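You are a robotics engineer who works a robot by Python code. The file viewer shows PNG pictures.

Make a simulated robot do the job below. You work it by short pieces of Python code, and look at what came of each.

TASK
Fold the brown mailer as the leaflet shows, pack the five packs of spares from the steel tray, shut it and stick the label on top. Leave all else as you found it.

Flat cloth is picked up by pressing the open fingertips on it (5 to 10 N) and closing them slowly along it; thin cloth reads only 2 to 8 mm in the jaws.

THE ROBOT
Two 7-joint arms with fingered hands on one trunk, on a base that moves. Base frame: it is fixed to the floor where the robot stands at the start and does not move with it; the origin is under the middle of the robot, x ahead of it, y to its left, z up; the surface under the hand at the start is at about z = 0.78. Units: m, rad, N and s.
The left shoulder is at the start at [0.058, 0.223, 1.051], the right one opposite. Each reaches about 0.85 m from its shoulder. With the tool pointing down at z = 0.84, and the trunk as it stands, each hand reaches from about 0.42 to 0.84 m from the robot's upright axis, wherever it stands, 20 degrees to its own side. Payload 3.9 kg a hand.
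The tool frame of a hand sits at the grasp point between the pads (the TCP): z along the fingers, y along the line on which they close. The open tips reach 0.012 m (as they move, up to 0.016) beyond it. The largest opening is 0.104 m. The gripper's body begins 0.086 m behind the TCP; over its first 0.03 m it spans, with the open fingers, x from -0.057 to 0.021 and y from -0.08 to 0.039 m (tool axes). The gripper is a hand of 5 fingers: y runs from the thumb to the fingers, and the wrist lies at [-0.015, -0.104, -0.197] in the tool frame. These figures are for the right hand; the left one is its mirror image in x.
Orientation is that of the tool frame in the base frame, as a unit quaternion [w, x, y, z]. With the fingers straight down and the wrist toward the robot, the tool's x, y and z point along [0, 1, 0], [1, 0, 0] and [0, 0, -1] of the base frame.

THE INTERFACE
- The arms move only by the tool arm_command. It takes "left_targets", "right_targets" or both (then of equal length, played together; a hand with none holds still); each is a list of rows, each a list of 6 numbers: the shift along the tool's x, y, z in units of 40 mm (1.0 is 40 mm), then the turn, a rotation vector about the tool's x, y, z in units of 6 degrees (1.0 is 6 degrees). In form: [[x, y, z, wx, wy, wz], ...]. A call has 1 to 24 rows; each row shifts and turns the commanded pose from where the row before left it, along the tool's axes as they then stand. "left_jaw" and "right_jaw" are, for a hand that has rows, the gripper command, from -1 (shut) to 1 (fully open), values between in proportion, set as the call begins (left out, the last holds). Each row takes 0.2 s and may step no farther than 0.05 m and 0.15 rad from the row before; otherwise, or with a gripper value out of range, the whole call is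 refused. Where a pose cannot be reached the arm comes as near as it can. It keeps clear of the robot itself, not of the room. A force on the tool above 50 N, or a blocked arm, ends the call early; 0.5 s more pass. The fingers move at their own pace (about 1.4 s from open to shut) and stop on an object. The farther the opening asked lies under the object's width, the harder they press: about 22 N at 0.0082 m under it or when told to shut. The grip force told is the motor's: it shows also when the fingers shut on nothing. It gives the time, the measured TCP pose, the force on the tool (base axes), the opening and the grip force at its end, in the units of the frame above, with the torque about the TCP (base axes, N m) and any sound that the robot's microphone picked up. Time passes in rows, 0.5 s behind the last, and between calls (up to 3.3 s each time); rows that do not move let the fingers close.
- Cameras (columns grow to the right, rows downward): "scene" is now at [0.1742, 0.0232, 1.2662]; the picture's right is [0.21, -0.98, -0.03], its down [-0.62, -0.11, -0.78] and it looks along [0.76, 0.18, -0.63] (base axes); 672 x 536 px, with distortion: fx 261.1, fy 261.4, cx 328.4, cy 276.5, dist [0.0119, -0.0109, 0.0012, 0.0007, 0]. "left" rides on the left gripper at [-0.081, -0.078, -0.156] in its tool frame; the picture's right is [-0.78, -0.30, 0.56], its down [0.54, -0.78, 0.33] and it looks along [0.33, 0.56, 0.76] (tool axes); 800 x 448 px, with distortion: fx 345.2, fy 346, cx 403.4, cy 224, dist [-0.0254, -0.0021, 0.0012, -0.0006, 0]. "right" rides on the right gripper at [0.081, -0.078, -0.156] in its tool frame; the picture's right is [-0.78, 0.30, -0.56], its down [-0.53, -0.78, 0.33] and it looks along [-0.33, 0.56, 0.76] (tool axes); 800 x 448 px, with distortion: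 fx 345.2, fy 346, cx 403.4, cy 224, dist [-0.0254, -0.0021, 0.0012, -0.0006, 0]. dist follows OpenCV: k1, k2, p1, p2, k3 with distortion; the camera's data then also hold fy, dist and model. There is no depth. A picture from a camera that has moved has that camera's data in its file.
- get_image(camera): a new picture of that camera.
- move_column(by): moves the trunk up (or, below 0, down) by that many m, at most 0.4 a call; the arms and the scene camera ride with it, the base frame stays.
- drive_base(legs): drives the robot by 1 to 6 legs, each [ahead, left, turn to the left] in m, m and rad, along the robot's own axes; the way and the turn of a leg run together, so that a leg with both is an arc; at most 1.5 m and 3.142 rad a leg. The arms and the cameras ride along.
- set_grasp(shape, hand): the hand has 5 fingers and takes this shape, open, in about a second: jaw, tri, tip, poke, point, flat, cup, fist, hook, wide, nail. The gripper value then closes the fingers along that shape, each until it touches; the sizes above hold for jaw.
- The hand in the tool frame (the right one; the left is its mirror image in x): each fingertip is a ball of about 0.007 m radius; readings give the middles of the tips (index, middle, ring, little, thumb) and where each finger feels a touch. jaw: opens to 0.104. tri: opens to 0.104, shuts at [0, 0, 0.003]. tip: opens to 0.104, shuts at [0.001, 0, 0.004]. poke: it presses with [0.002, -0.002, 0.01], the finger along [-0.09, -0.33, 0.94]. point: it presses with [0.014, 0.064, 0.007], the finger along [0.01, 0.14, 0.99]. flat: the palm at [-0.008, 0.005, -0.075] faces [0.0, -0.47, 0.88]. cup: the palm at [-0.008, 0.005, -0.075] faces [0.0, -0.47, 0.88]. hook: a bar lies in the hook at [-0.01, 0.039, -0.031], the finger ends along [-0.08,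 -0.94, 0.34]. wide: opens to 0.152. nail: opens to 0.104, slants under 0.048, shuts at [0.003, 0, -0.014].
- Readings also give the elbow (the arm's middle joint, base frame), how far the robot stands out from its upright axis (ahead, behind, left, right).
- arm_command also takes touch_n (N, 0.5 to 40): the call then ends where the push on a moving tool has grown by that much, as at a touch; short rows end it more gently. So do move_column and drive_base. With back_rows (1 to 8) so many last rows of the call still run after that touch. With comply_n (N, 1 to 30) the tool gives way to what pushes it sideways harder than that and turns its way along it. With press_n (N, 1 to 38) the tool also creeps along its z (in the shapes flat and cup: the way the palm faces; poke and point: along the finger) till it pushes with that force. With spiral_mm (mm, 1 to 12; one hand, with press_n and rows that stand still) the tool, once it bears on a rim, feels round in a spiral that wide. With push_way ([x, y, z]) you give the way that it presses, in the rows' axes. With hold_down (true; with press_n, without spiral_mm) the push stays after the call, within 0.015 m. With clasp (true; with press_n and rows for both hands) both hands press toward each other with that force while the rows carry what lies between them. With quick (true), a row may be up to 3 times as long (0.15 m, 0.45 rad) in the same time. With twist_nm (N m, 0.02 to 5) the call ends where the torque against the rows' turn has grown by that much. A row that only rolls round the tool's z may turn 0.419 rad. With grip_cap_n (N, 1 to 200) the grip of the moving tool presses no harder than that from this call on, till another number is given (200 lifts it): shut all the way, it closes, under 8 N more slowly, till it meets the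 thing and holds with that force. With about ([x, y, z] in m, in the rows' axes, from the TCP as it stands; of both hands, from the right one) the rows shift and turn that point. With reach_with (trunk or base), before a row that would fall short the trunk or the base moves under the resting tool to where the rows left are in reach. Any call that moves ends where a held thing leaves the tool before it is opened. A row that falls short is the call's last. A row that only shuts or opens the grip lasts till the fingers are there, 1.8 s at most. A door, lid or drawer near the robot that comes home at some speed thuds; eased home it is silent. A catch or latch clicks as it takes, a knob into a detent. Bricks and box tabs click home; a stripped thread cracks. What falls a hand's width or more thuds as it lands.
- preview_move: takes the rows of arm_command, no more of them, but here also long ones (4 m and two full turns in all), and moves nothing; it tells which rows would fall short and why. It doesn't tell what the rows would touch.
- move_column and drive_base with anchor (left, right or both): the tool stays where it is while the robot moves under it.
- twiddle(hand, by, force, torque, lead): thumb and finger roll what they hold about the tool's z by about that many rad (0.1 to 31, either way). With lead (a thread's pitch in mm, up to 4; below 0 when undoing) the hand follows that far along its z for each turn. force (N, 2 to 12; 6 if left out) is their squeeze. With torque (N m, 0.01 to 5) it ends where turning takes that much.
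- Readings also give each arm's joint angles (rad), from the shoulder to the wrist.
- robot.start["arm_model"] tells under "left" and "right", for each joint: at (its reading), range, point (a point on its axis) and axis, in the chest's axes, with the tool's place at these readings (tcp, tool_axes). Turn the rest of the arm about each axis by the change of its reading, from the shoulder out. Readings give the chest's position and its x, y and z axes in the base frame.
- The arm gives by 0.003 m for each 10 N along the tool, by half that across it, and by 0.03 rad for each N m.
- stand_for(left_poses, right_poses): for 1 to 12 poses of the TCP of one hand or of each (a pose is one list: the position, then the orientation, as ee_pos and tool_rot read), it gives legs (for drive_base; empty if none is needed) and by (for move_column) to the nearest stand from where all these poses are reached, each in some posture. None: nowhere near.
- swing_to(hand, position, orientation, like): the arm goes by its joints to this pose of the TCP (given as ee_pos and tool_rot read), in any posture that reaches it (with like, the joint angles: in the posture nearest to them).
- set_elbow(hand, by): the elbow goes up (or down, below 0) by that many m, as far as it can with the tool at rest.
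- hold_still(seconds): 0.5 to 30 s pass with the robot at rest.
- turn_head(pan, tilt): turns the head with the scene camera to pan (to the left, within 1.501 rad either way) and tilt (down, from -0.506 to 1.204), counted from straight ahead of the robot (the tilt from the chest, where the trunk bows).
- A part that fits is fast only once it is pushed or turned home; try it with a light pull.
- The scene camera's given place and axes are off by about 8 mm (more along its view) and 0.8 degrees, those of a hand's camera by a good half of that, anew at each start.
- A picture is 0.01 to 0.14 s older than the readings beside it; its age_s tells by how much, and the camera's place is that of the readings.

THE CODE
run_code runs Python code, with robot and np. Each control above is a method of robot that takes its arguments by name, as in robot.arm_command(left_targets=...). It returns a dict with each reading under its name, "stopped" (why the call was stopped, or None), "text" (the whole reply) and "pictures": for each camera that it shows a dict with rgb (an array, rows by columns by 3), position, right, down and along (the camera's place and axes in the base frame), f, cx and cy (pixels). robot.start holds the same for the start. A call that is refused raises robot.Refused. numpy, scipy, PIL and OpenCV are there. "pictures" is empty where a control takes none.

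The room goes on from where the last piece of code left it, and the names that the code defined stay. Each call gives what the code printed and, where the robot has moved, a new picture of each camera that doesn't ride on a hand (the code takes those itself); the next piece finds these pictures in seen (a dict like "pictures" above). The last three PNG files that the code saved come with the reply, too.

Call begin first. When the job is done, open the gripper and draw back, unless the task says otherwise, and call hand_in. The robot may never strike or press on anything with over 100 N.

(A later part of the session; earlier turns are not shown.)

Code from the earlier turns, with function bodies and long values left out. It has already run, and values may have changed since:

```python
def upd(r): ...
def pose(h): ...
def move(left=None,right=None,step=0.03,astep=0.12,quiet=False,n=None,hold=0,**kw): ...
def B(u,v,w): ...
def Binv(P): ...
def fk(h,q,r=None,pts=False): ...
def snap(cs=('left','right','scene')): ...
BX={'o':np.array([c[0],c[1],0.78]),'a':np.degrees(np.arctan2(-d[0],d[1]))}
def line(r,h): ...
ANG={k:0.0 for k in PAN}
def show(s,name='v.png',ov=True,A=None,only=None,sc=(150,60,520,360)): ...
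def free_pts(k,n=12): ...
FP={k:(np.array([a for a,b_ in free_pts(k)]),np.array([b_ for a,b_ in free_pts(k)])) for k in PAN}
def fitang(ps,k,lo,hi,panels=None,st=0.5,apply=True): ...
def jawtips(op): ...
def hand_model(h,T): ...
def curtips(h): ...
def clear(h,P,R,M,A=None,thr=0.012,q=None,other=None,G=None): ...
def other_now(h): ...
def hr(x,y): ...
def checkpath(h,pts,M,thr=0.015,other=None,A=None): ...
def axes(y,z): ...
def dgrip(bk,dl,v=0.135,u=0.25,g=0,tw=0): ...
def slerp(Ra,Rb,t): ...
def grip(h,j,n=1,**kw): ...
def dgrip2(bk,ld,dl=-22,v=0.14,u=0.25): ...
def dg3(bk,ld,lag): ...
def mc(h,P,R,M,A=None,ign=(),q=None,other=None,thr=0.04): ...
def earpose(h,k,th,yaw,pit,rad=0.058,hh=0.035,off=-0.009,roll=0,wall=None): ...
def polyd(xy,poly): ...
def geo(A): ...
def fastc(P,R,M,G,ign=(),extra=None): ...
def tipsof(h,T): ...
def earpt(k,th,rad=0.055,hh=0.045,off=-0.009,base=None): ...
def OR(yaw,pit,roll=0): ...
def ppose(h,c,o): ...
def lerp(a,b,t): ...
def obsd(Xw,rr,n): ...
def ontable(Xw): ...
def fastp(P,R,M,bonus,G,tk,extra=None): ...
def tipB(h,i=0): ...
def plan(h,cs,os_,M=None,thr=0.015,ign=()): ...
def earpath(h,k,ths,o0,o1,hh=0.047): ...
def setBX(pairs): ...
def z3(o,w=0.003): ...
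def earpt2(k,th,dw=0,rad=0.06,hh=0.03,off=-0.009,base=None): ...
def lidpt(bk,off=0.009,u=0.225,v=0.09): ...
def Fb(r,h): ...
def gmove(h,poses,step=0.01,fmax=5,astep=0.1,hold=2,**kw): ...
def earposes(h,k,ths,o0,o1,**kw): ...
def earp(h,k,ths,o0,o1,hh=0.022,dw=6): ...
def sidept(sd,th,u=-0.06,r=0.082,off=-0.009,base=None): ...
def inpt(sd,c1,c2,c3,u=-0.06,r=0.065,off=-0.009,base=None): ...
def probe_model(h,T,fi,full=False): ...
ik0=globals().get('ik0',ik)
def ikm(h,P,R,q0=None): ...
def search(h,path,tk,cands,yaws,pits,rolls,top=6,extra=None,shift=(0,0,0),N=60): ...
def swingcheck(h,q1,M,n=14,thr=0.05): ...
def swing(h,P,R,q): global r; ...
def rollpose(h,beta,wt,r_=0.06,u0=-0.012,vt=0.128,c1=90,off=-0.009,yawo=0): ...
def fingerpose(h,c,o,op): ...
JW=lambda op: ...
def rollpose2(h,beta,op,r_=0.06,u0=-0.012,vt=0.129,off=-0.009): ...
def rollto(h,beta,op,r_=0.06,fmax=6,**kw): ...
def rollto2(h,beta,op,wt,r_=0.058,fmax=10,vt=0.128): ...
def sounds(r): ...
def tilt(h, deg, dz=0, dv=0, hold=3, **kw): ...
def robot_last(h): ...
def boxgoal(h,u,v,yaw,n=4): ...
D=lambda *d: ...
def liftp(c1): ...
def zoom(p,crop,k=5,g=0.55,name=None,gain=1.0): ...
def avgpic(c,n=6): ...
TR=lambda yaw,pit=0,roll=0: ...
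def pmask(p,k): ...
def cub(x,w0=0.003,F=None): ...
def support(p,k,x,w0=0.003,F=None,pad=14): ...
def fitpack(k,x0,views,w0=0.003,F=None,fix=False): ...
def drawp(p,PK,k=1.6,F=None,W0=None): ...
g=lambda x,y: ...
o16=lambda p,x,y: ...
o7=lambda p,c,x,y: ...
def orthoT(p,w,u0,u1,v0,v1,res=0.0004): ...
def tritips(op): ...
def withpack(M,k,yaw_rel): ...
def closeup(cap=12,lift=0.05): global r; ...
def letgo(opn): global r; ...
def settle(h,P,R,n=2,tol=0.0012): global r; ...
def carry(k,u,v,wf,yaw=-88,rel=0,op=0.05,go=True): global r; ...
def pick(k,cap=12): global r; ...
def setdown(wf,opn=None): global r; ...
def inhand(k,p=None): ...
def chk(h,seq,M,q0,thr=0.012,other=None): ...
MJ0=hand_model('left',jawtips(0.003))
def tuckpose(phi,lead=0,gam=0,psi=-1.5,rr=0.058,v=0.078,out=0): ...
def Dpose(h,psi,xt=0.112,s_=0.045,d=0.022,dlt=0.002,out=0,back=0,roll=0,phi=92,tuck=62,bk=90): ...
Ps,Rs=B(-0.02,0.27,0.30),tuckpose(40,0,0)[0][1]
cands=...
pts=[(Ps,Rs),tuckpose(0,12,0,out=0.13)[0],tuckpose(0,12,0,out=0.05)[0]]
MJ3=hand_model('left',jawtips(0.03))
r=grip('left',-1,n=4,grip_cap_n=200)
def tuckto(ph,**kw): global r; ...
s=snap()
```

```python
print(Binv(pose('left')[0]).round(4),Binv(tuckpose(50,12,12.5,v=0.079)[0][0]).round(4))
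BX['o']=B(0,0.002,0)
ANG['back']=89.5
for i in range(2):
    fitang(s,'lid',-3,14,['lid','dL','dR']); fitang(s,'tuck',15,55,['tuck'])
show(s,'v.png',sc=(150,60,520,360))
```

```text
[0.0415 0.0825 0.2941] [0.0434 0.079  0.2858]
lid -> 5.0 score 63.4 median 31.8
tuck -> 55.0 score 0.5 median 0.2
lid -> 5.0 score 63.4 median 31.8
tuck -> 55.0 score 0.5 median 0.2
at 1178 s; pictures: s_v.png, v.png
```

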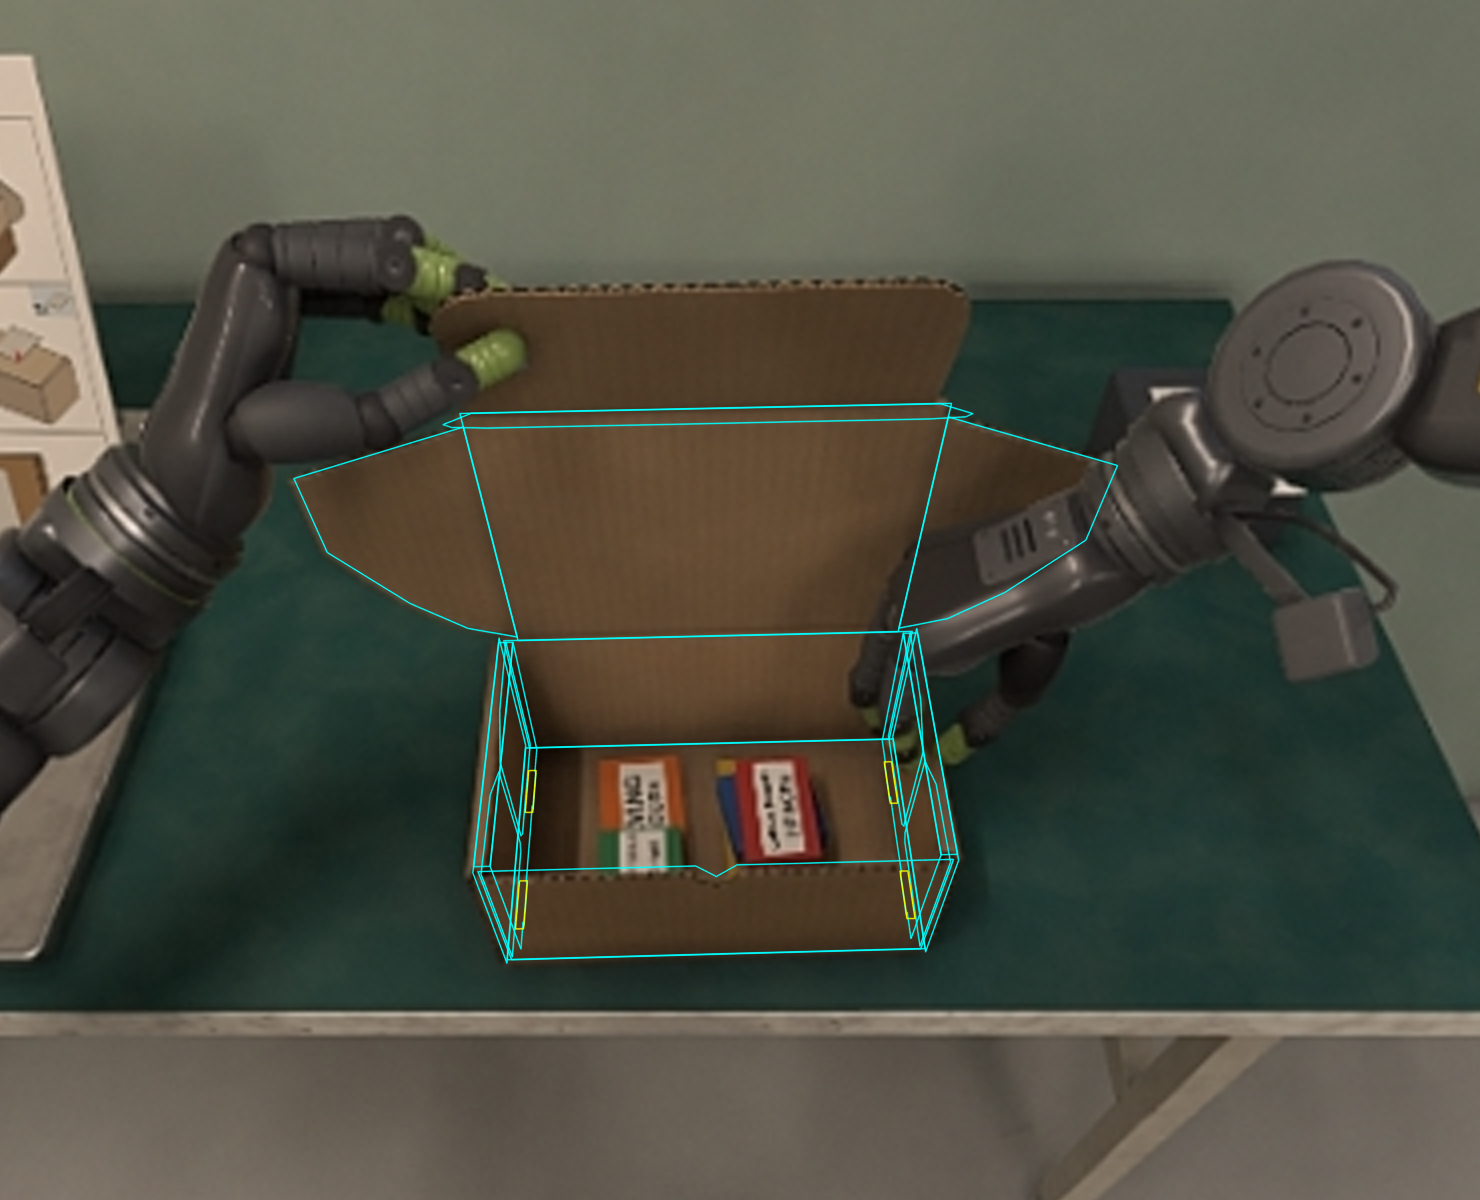

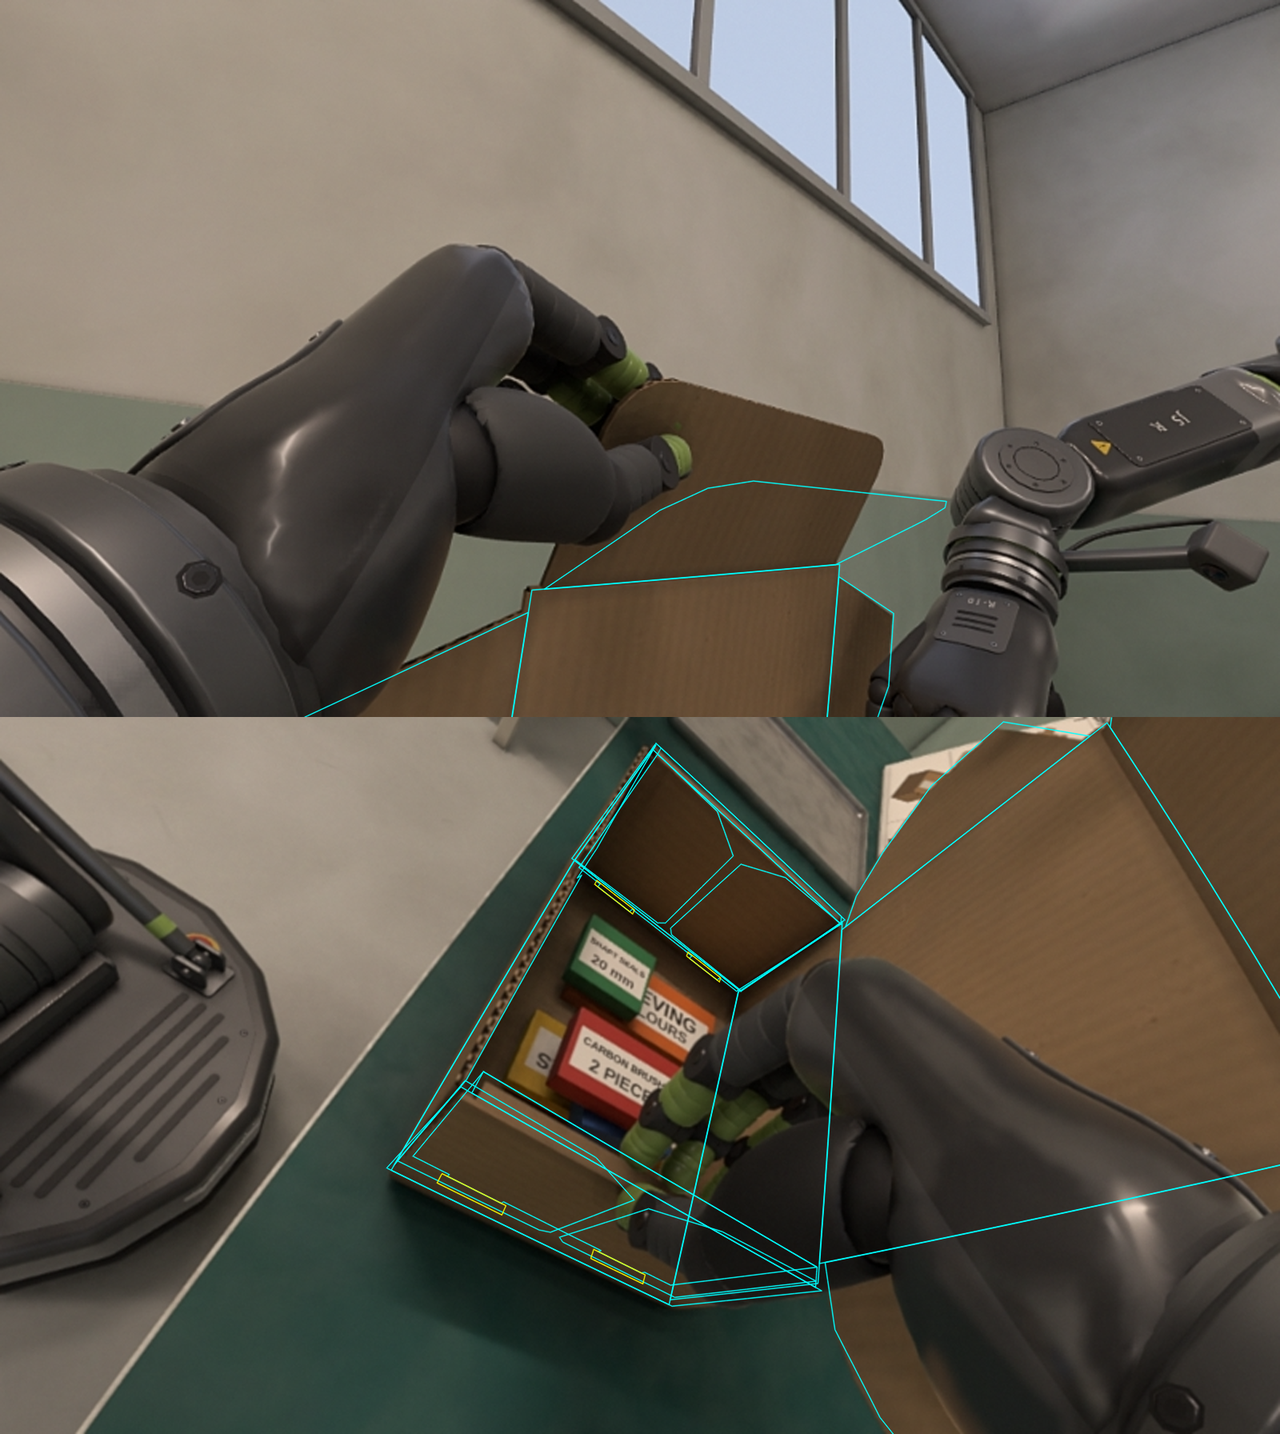

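```python
fp=free_pts('tuck'); FP['tuck']=(np.array([a for a,b in fp]),np.array([b for a,b in fp]))
fitang(s,'tuck',15,55,['tuck'])
def fitlid(l0,l1,t0,t1):
    global s
    s=snap(); fitang(s,'lid',l0,l1,['lid','dL','dR']); fitang(s,'tuck',t0,t1,['tuck'])
tuckto((60,70)); print(Binv(pose('left')[0]).round(4),Binv(tuckpose(70,12,17.5,v=0.079)[0][0]).round(4)); fitlid(-6,14,35,85)
show(s,'v.png',sc=(150,60,520,360))
```

```text
tuck -> 19.5 score 17.8 median 4.3
ok  idx [0.0223 0.0723 0.2739] thb [0.026 0.077 0.261] Fbox [-1.7  2.3  5. ] touch [0, 1, 2, 4] []
0.0002 [-0.09, 0.01, -0.09] [ 0.51  0.65 -0.46  1.79 -0.16  0.62  1.4 ]
r tcp [-0.0112 -0.1134  0.1021] idx [-0.0168 -0.105   0.0986] thb [-0.0113 -0.1231  0.0991] F [ 0.3 -0.3  8.9]  {'right_still pressing with': 9, 'right_touch': [[0.0063, 0.0026, 0.006], [-0.0116, 0.004, 0.0059], [-0.0285, 0.0041, 0.0056], None, [-0.0004, -0.0065, 0.0059]], 'stops so far': '1, the hardest at 52 N'}
[0.0265 0.0793 0.266 ] [0.0278 0.079  0.2681]
lid -> -1.5 score 67.3 median 38.6
tuck -> 70.5 score 21.3 median 6.7
at 1180 s; pictures: scene, s_v.png, v.png
```

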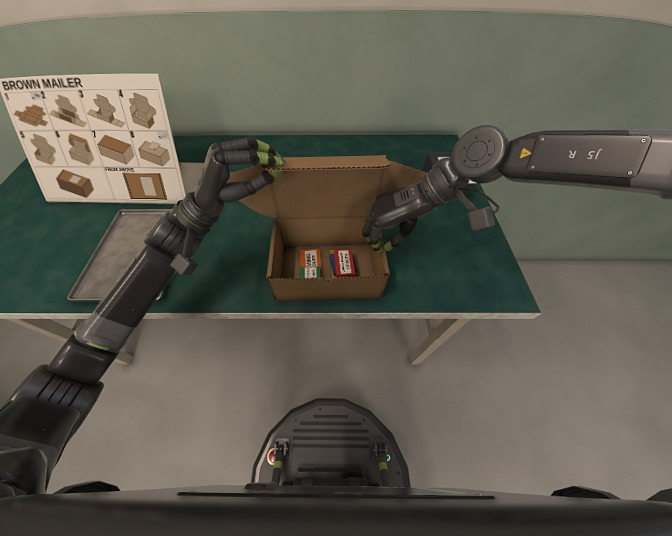

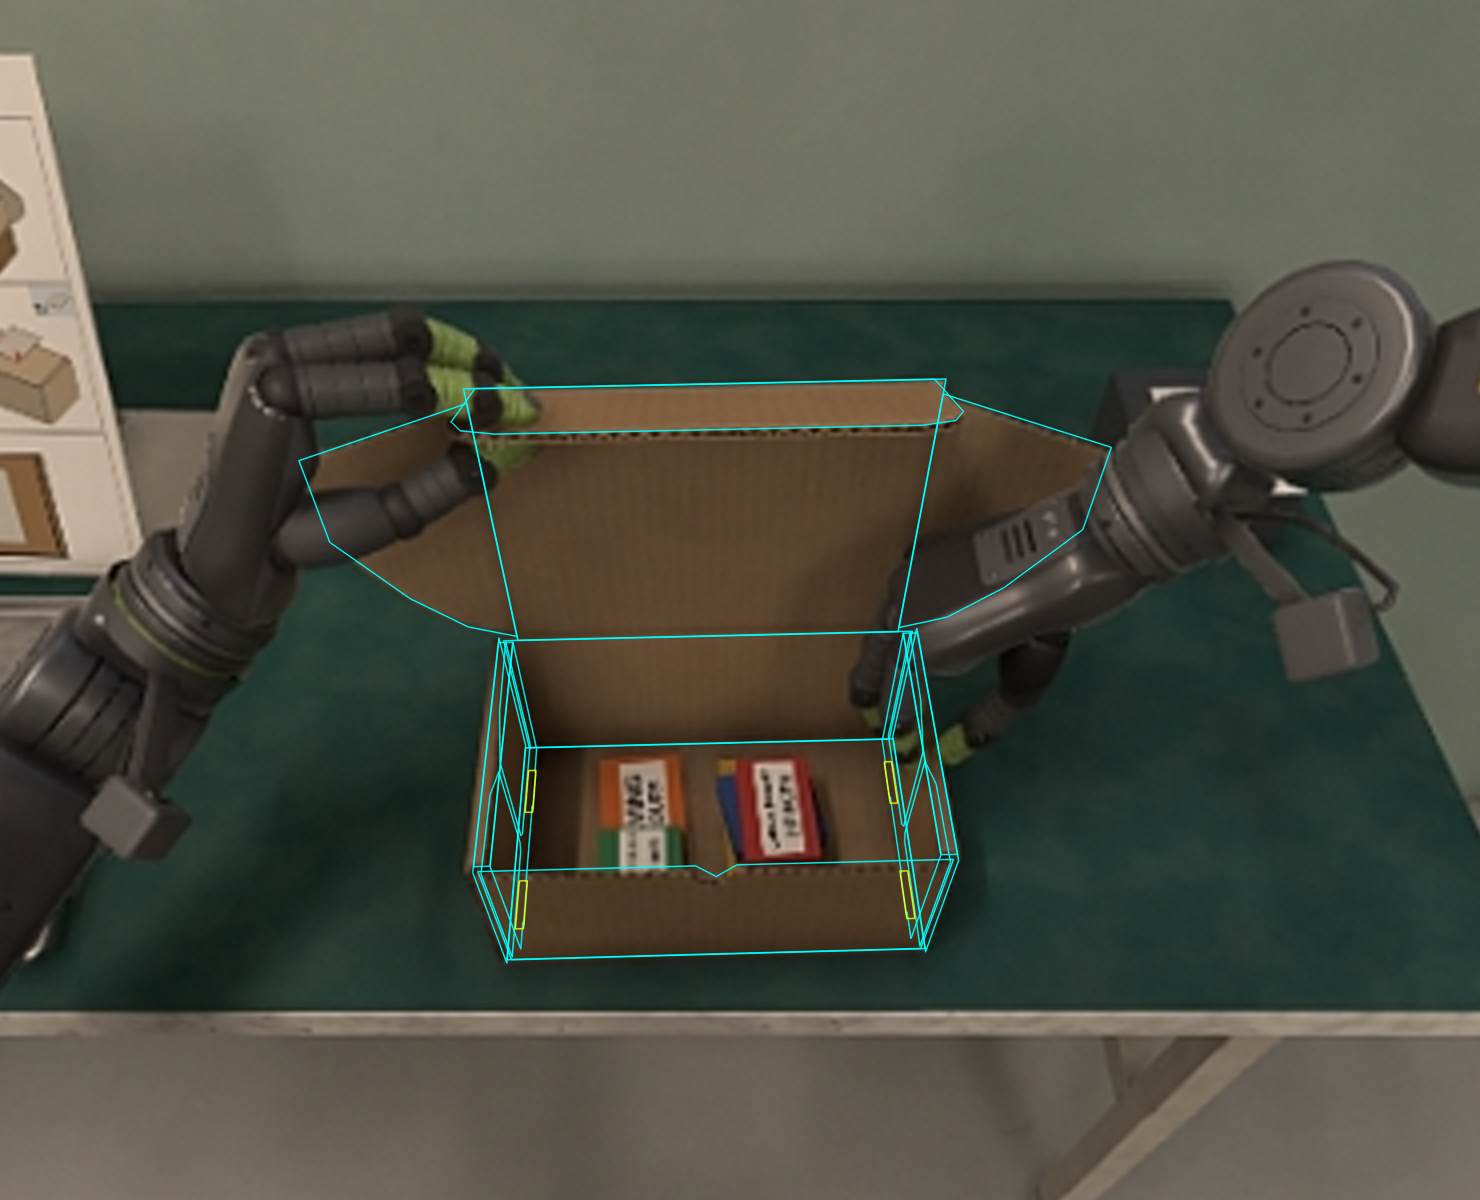

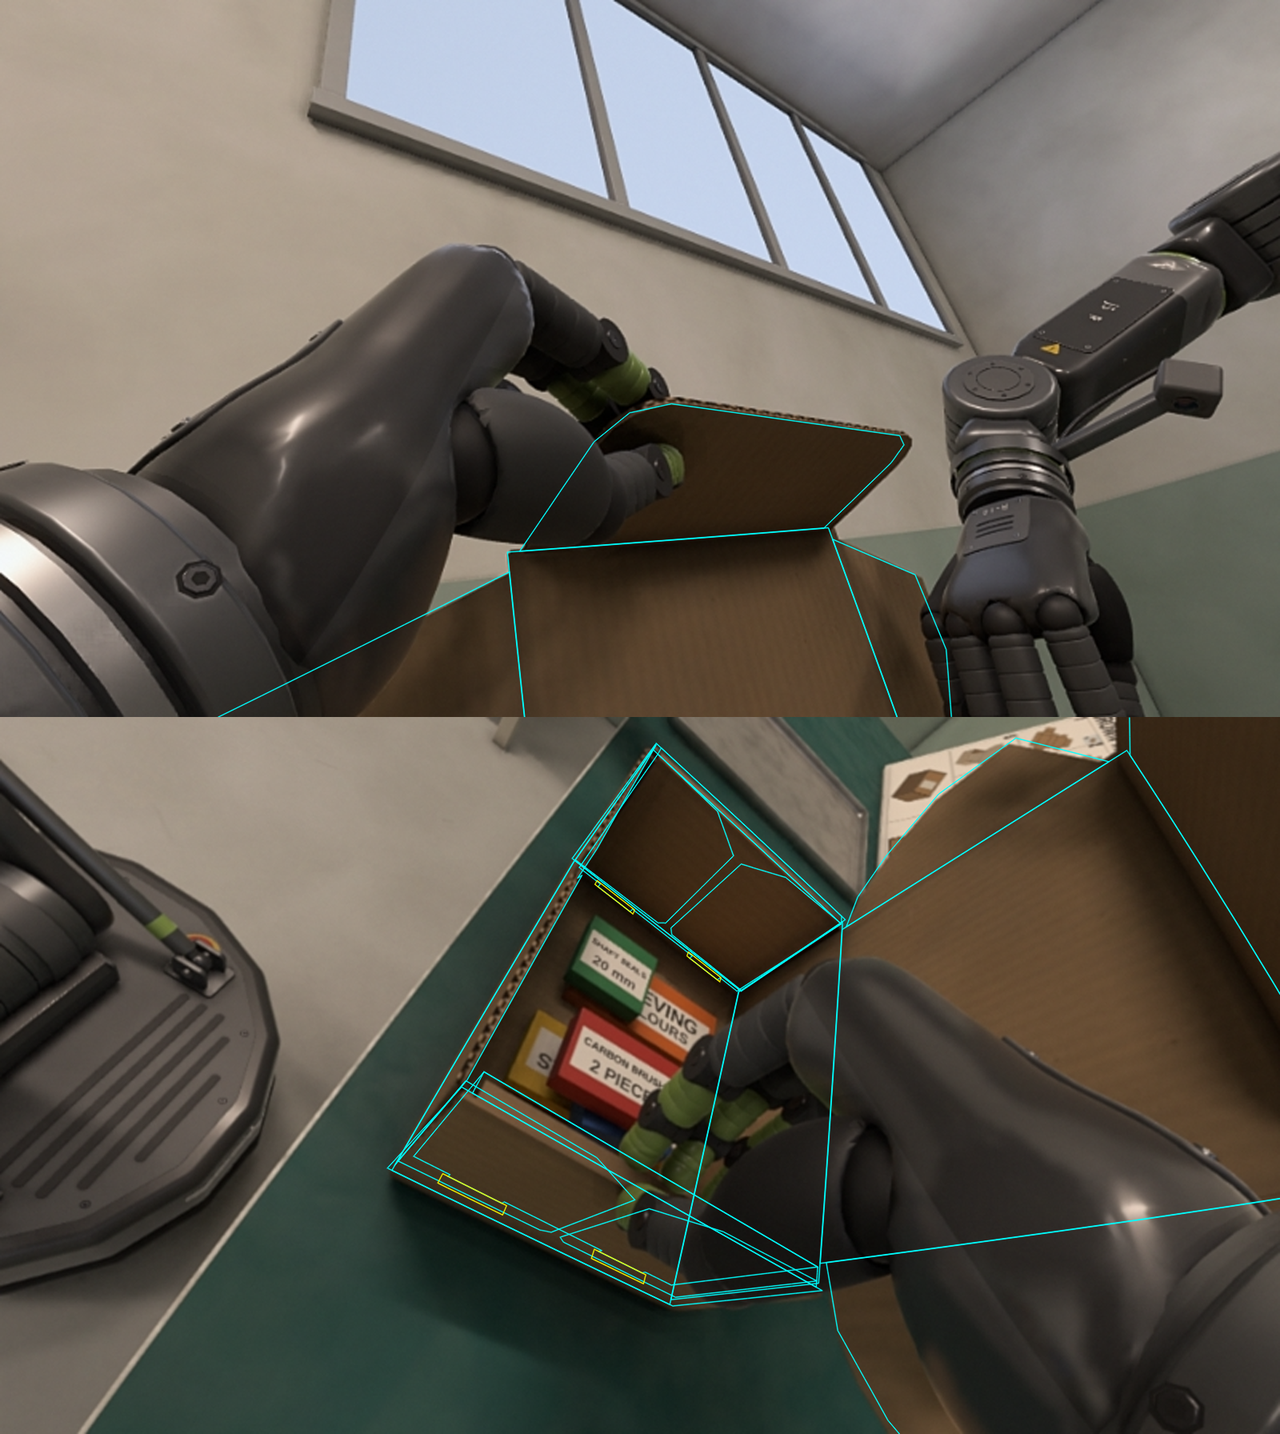

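```python
tuckto((80,89,97)); fitlid(-8,10,80,115)
r=upd(robot.hold_still(seconds=2)); print(Fb(r,'left').round(2))
r=upd(robot.hold_still(seconds=15)); r=upd(robot.hold_still(seconds=2)); print(Fb(r,'left').round(2))
show(s,'a.png',sc=(150,60,520,360))
tuckto((86,75,66))
r=grip('left',JW(0.04),n=4)
r=move(left=[tuckpose(64,12,16,v=0.079,out=0.06)[0]],step=0.015,quiet=True,hold=2)
ANG['back']=88.5; fitlid(-8,10,40,85)
show(s,'v.png',sc=(150,60,520,360))
```

```text
ok  idx [0.019  0.0722 0.2455] thb [0.031 0.077 0.235] Fbox [-0.6  0.1  3.3] touch [0, 1, 2, 4] []
0.0002 [-0.01, 0.04, -0.13] [ 0.47  0.46 -0.35  1.6  -0.29  1.    1.  ]
r tcp [-0.0108 -0.1138  0.1021] idx [-0.0164 -0.1055  0.0986] thb [-0.0109 -0.1235  0.0991] F [0.5 0.2 8.9]  {'right_still pressing with': 9, 'right_touch': [[0.0056, 0.0031, 0.0055], [-0.0116, 0.0048, 0.0055], [-0.0287, 0.0038, 0.0055], None, [0.0001, -0.0061, 0.0061]], 'stops so far': '1, the hardest at 52 N'}
lid -> -1.0 score 61.3 median 40.3
tuck -> 97.0 score 30.6 median 10.2
[-1.29  2.04  4.  ]
[-0.45  1.05  3.3 ]
ok  idx [0.0249 0.0713 0.2777] thb [0.03  0.075 0.263] Fbox [ 1.4  1.7 -0.4] touch [0, 1, 2, 4] []
0.0002 [0.1, -0.06, 0.11] [ 0.52  0.67 -0.48  1.82 -0.15  0.55  1.47]
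r tcp [-0.0109 -0.1135  0.1022] idx [-0.0165 -0.1051  0.0987] thb [-0.0115 -0.1246  0.0982] F [-0.7 -0.4  9.9]  {'right_still pressing with': 9, 'right_touch': [[0.0058, 0.0031, 0.0062], [-0.011, 0.0027, 0.0061], [-0.0278, 0.0036, 0.006], None, [0.0007, -0.0056, 0.0066]], 'stops so far': '1, the hardest at 52 N'}
l tcp [0.029  0.076  0.2703] idx [0.0311 0.0704 0.2979] thb [0.0233 0.0731 0.2436] F [ 0.2  0.3 -0. ]  {'stops so far': '1, the hardest at 52 N'}
None None None
lid -> -1.0 score 65.4 median 43.8
tuck -> 68.5 score 22.7 median 5.6
at 1208 s; pictures: scene, a.png, s_v.png, v.png
```

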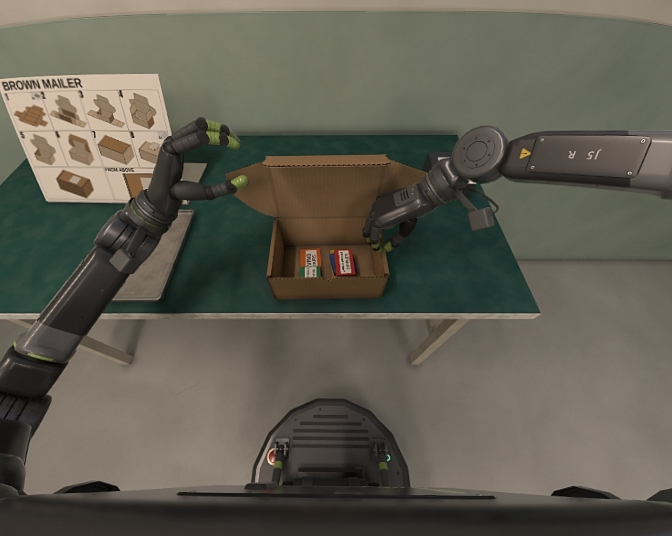

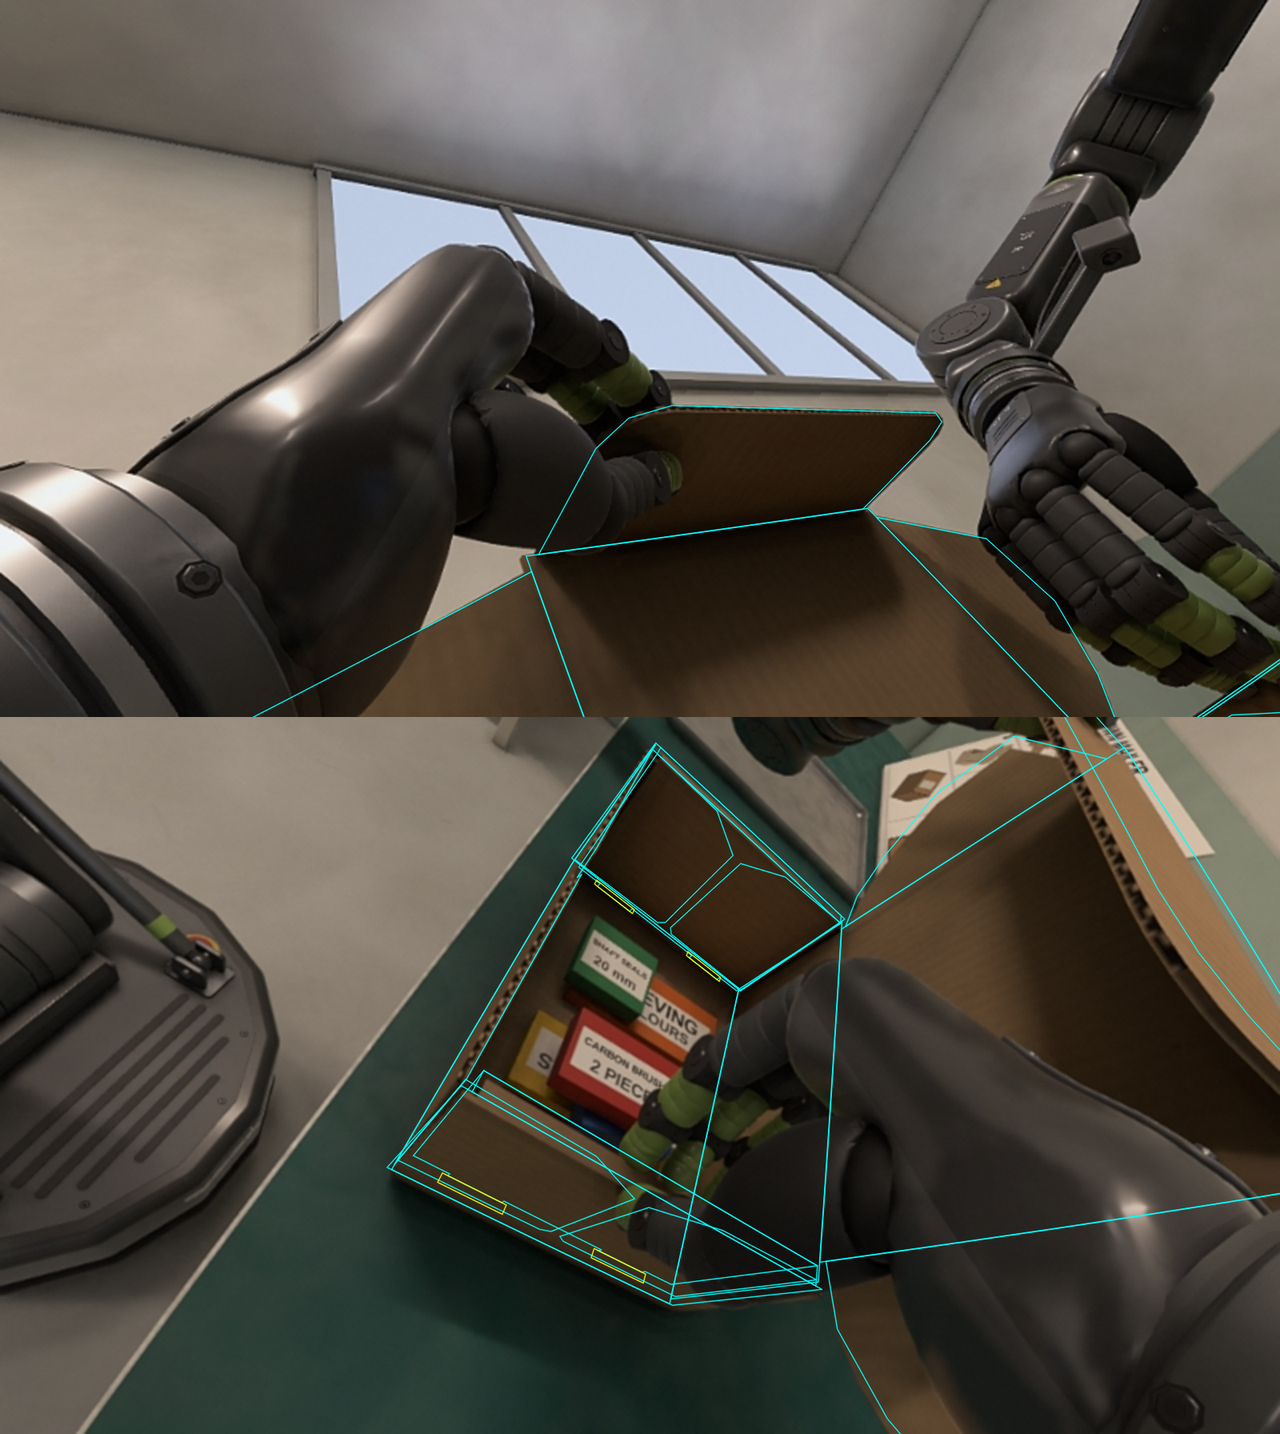

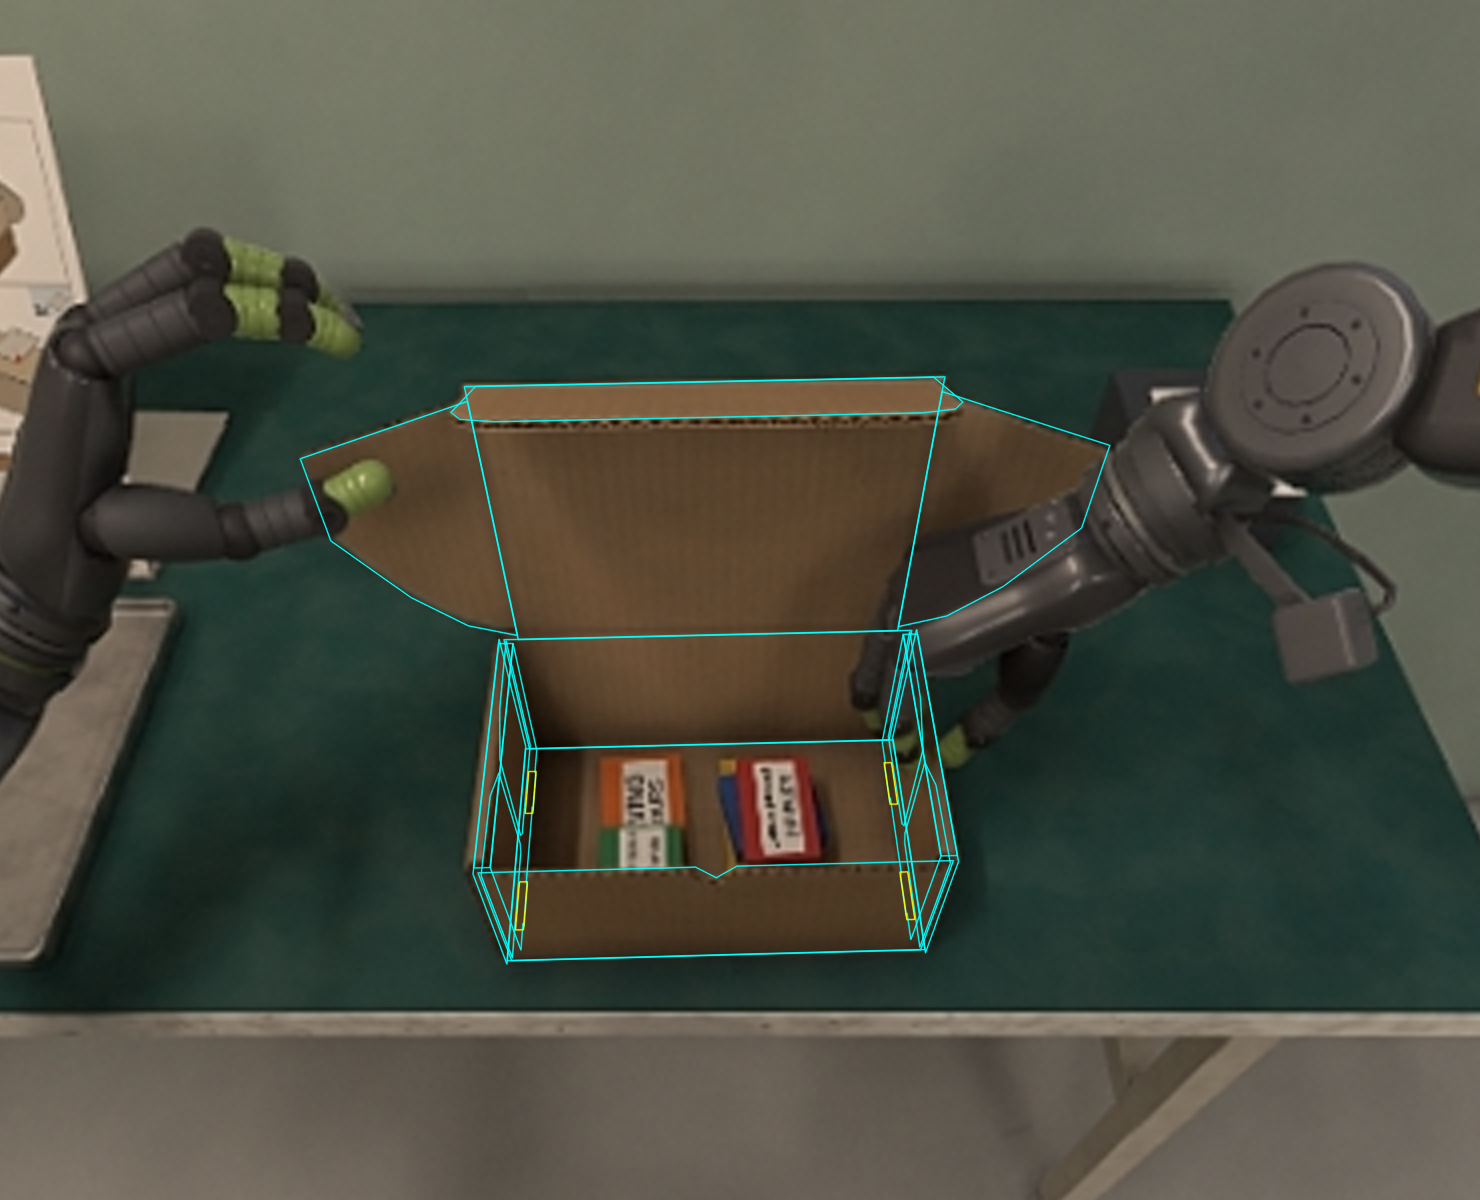

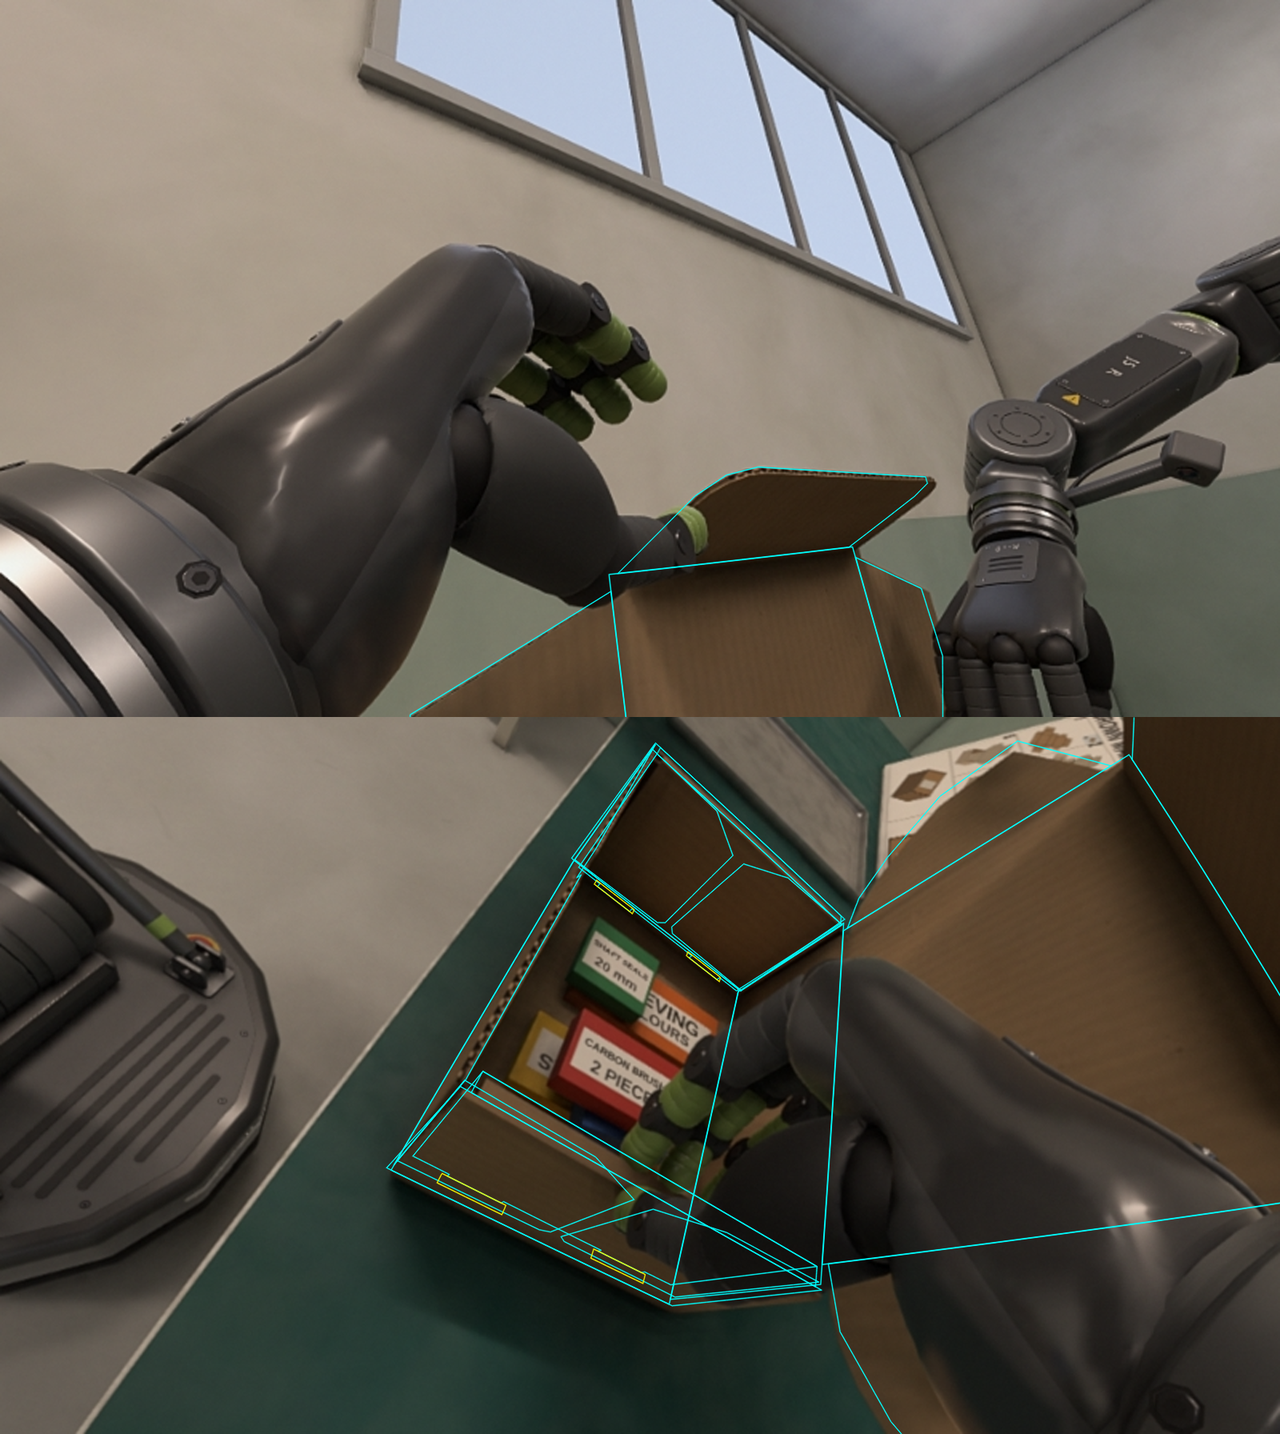

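```python
s=snap(); show(s,'v.png',sc=(130,20,560,380))
print(r['left_joint angles'], r['right_joint angles'])
```

```text
[0.445, 0.826, -0.375, 1.852, -0.059, 0.625, 1.531] [1.934, 0.738, -2.093, 1.723, -0.778, 0.738, 2.096]
at 1208 s; pictures: s_v.png, v.png
```

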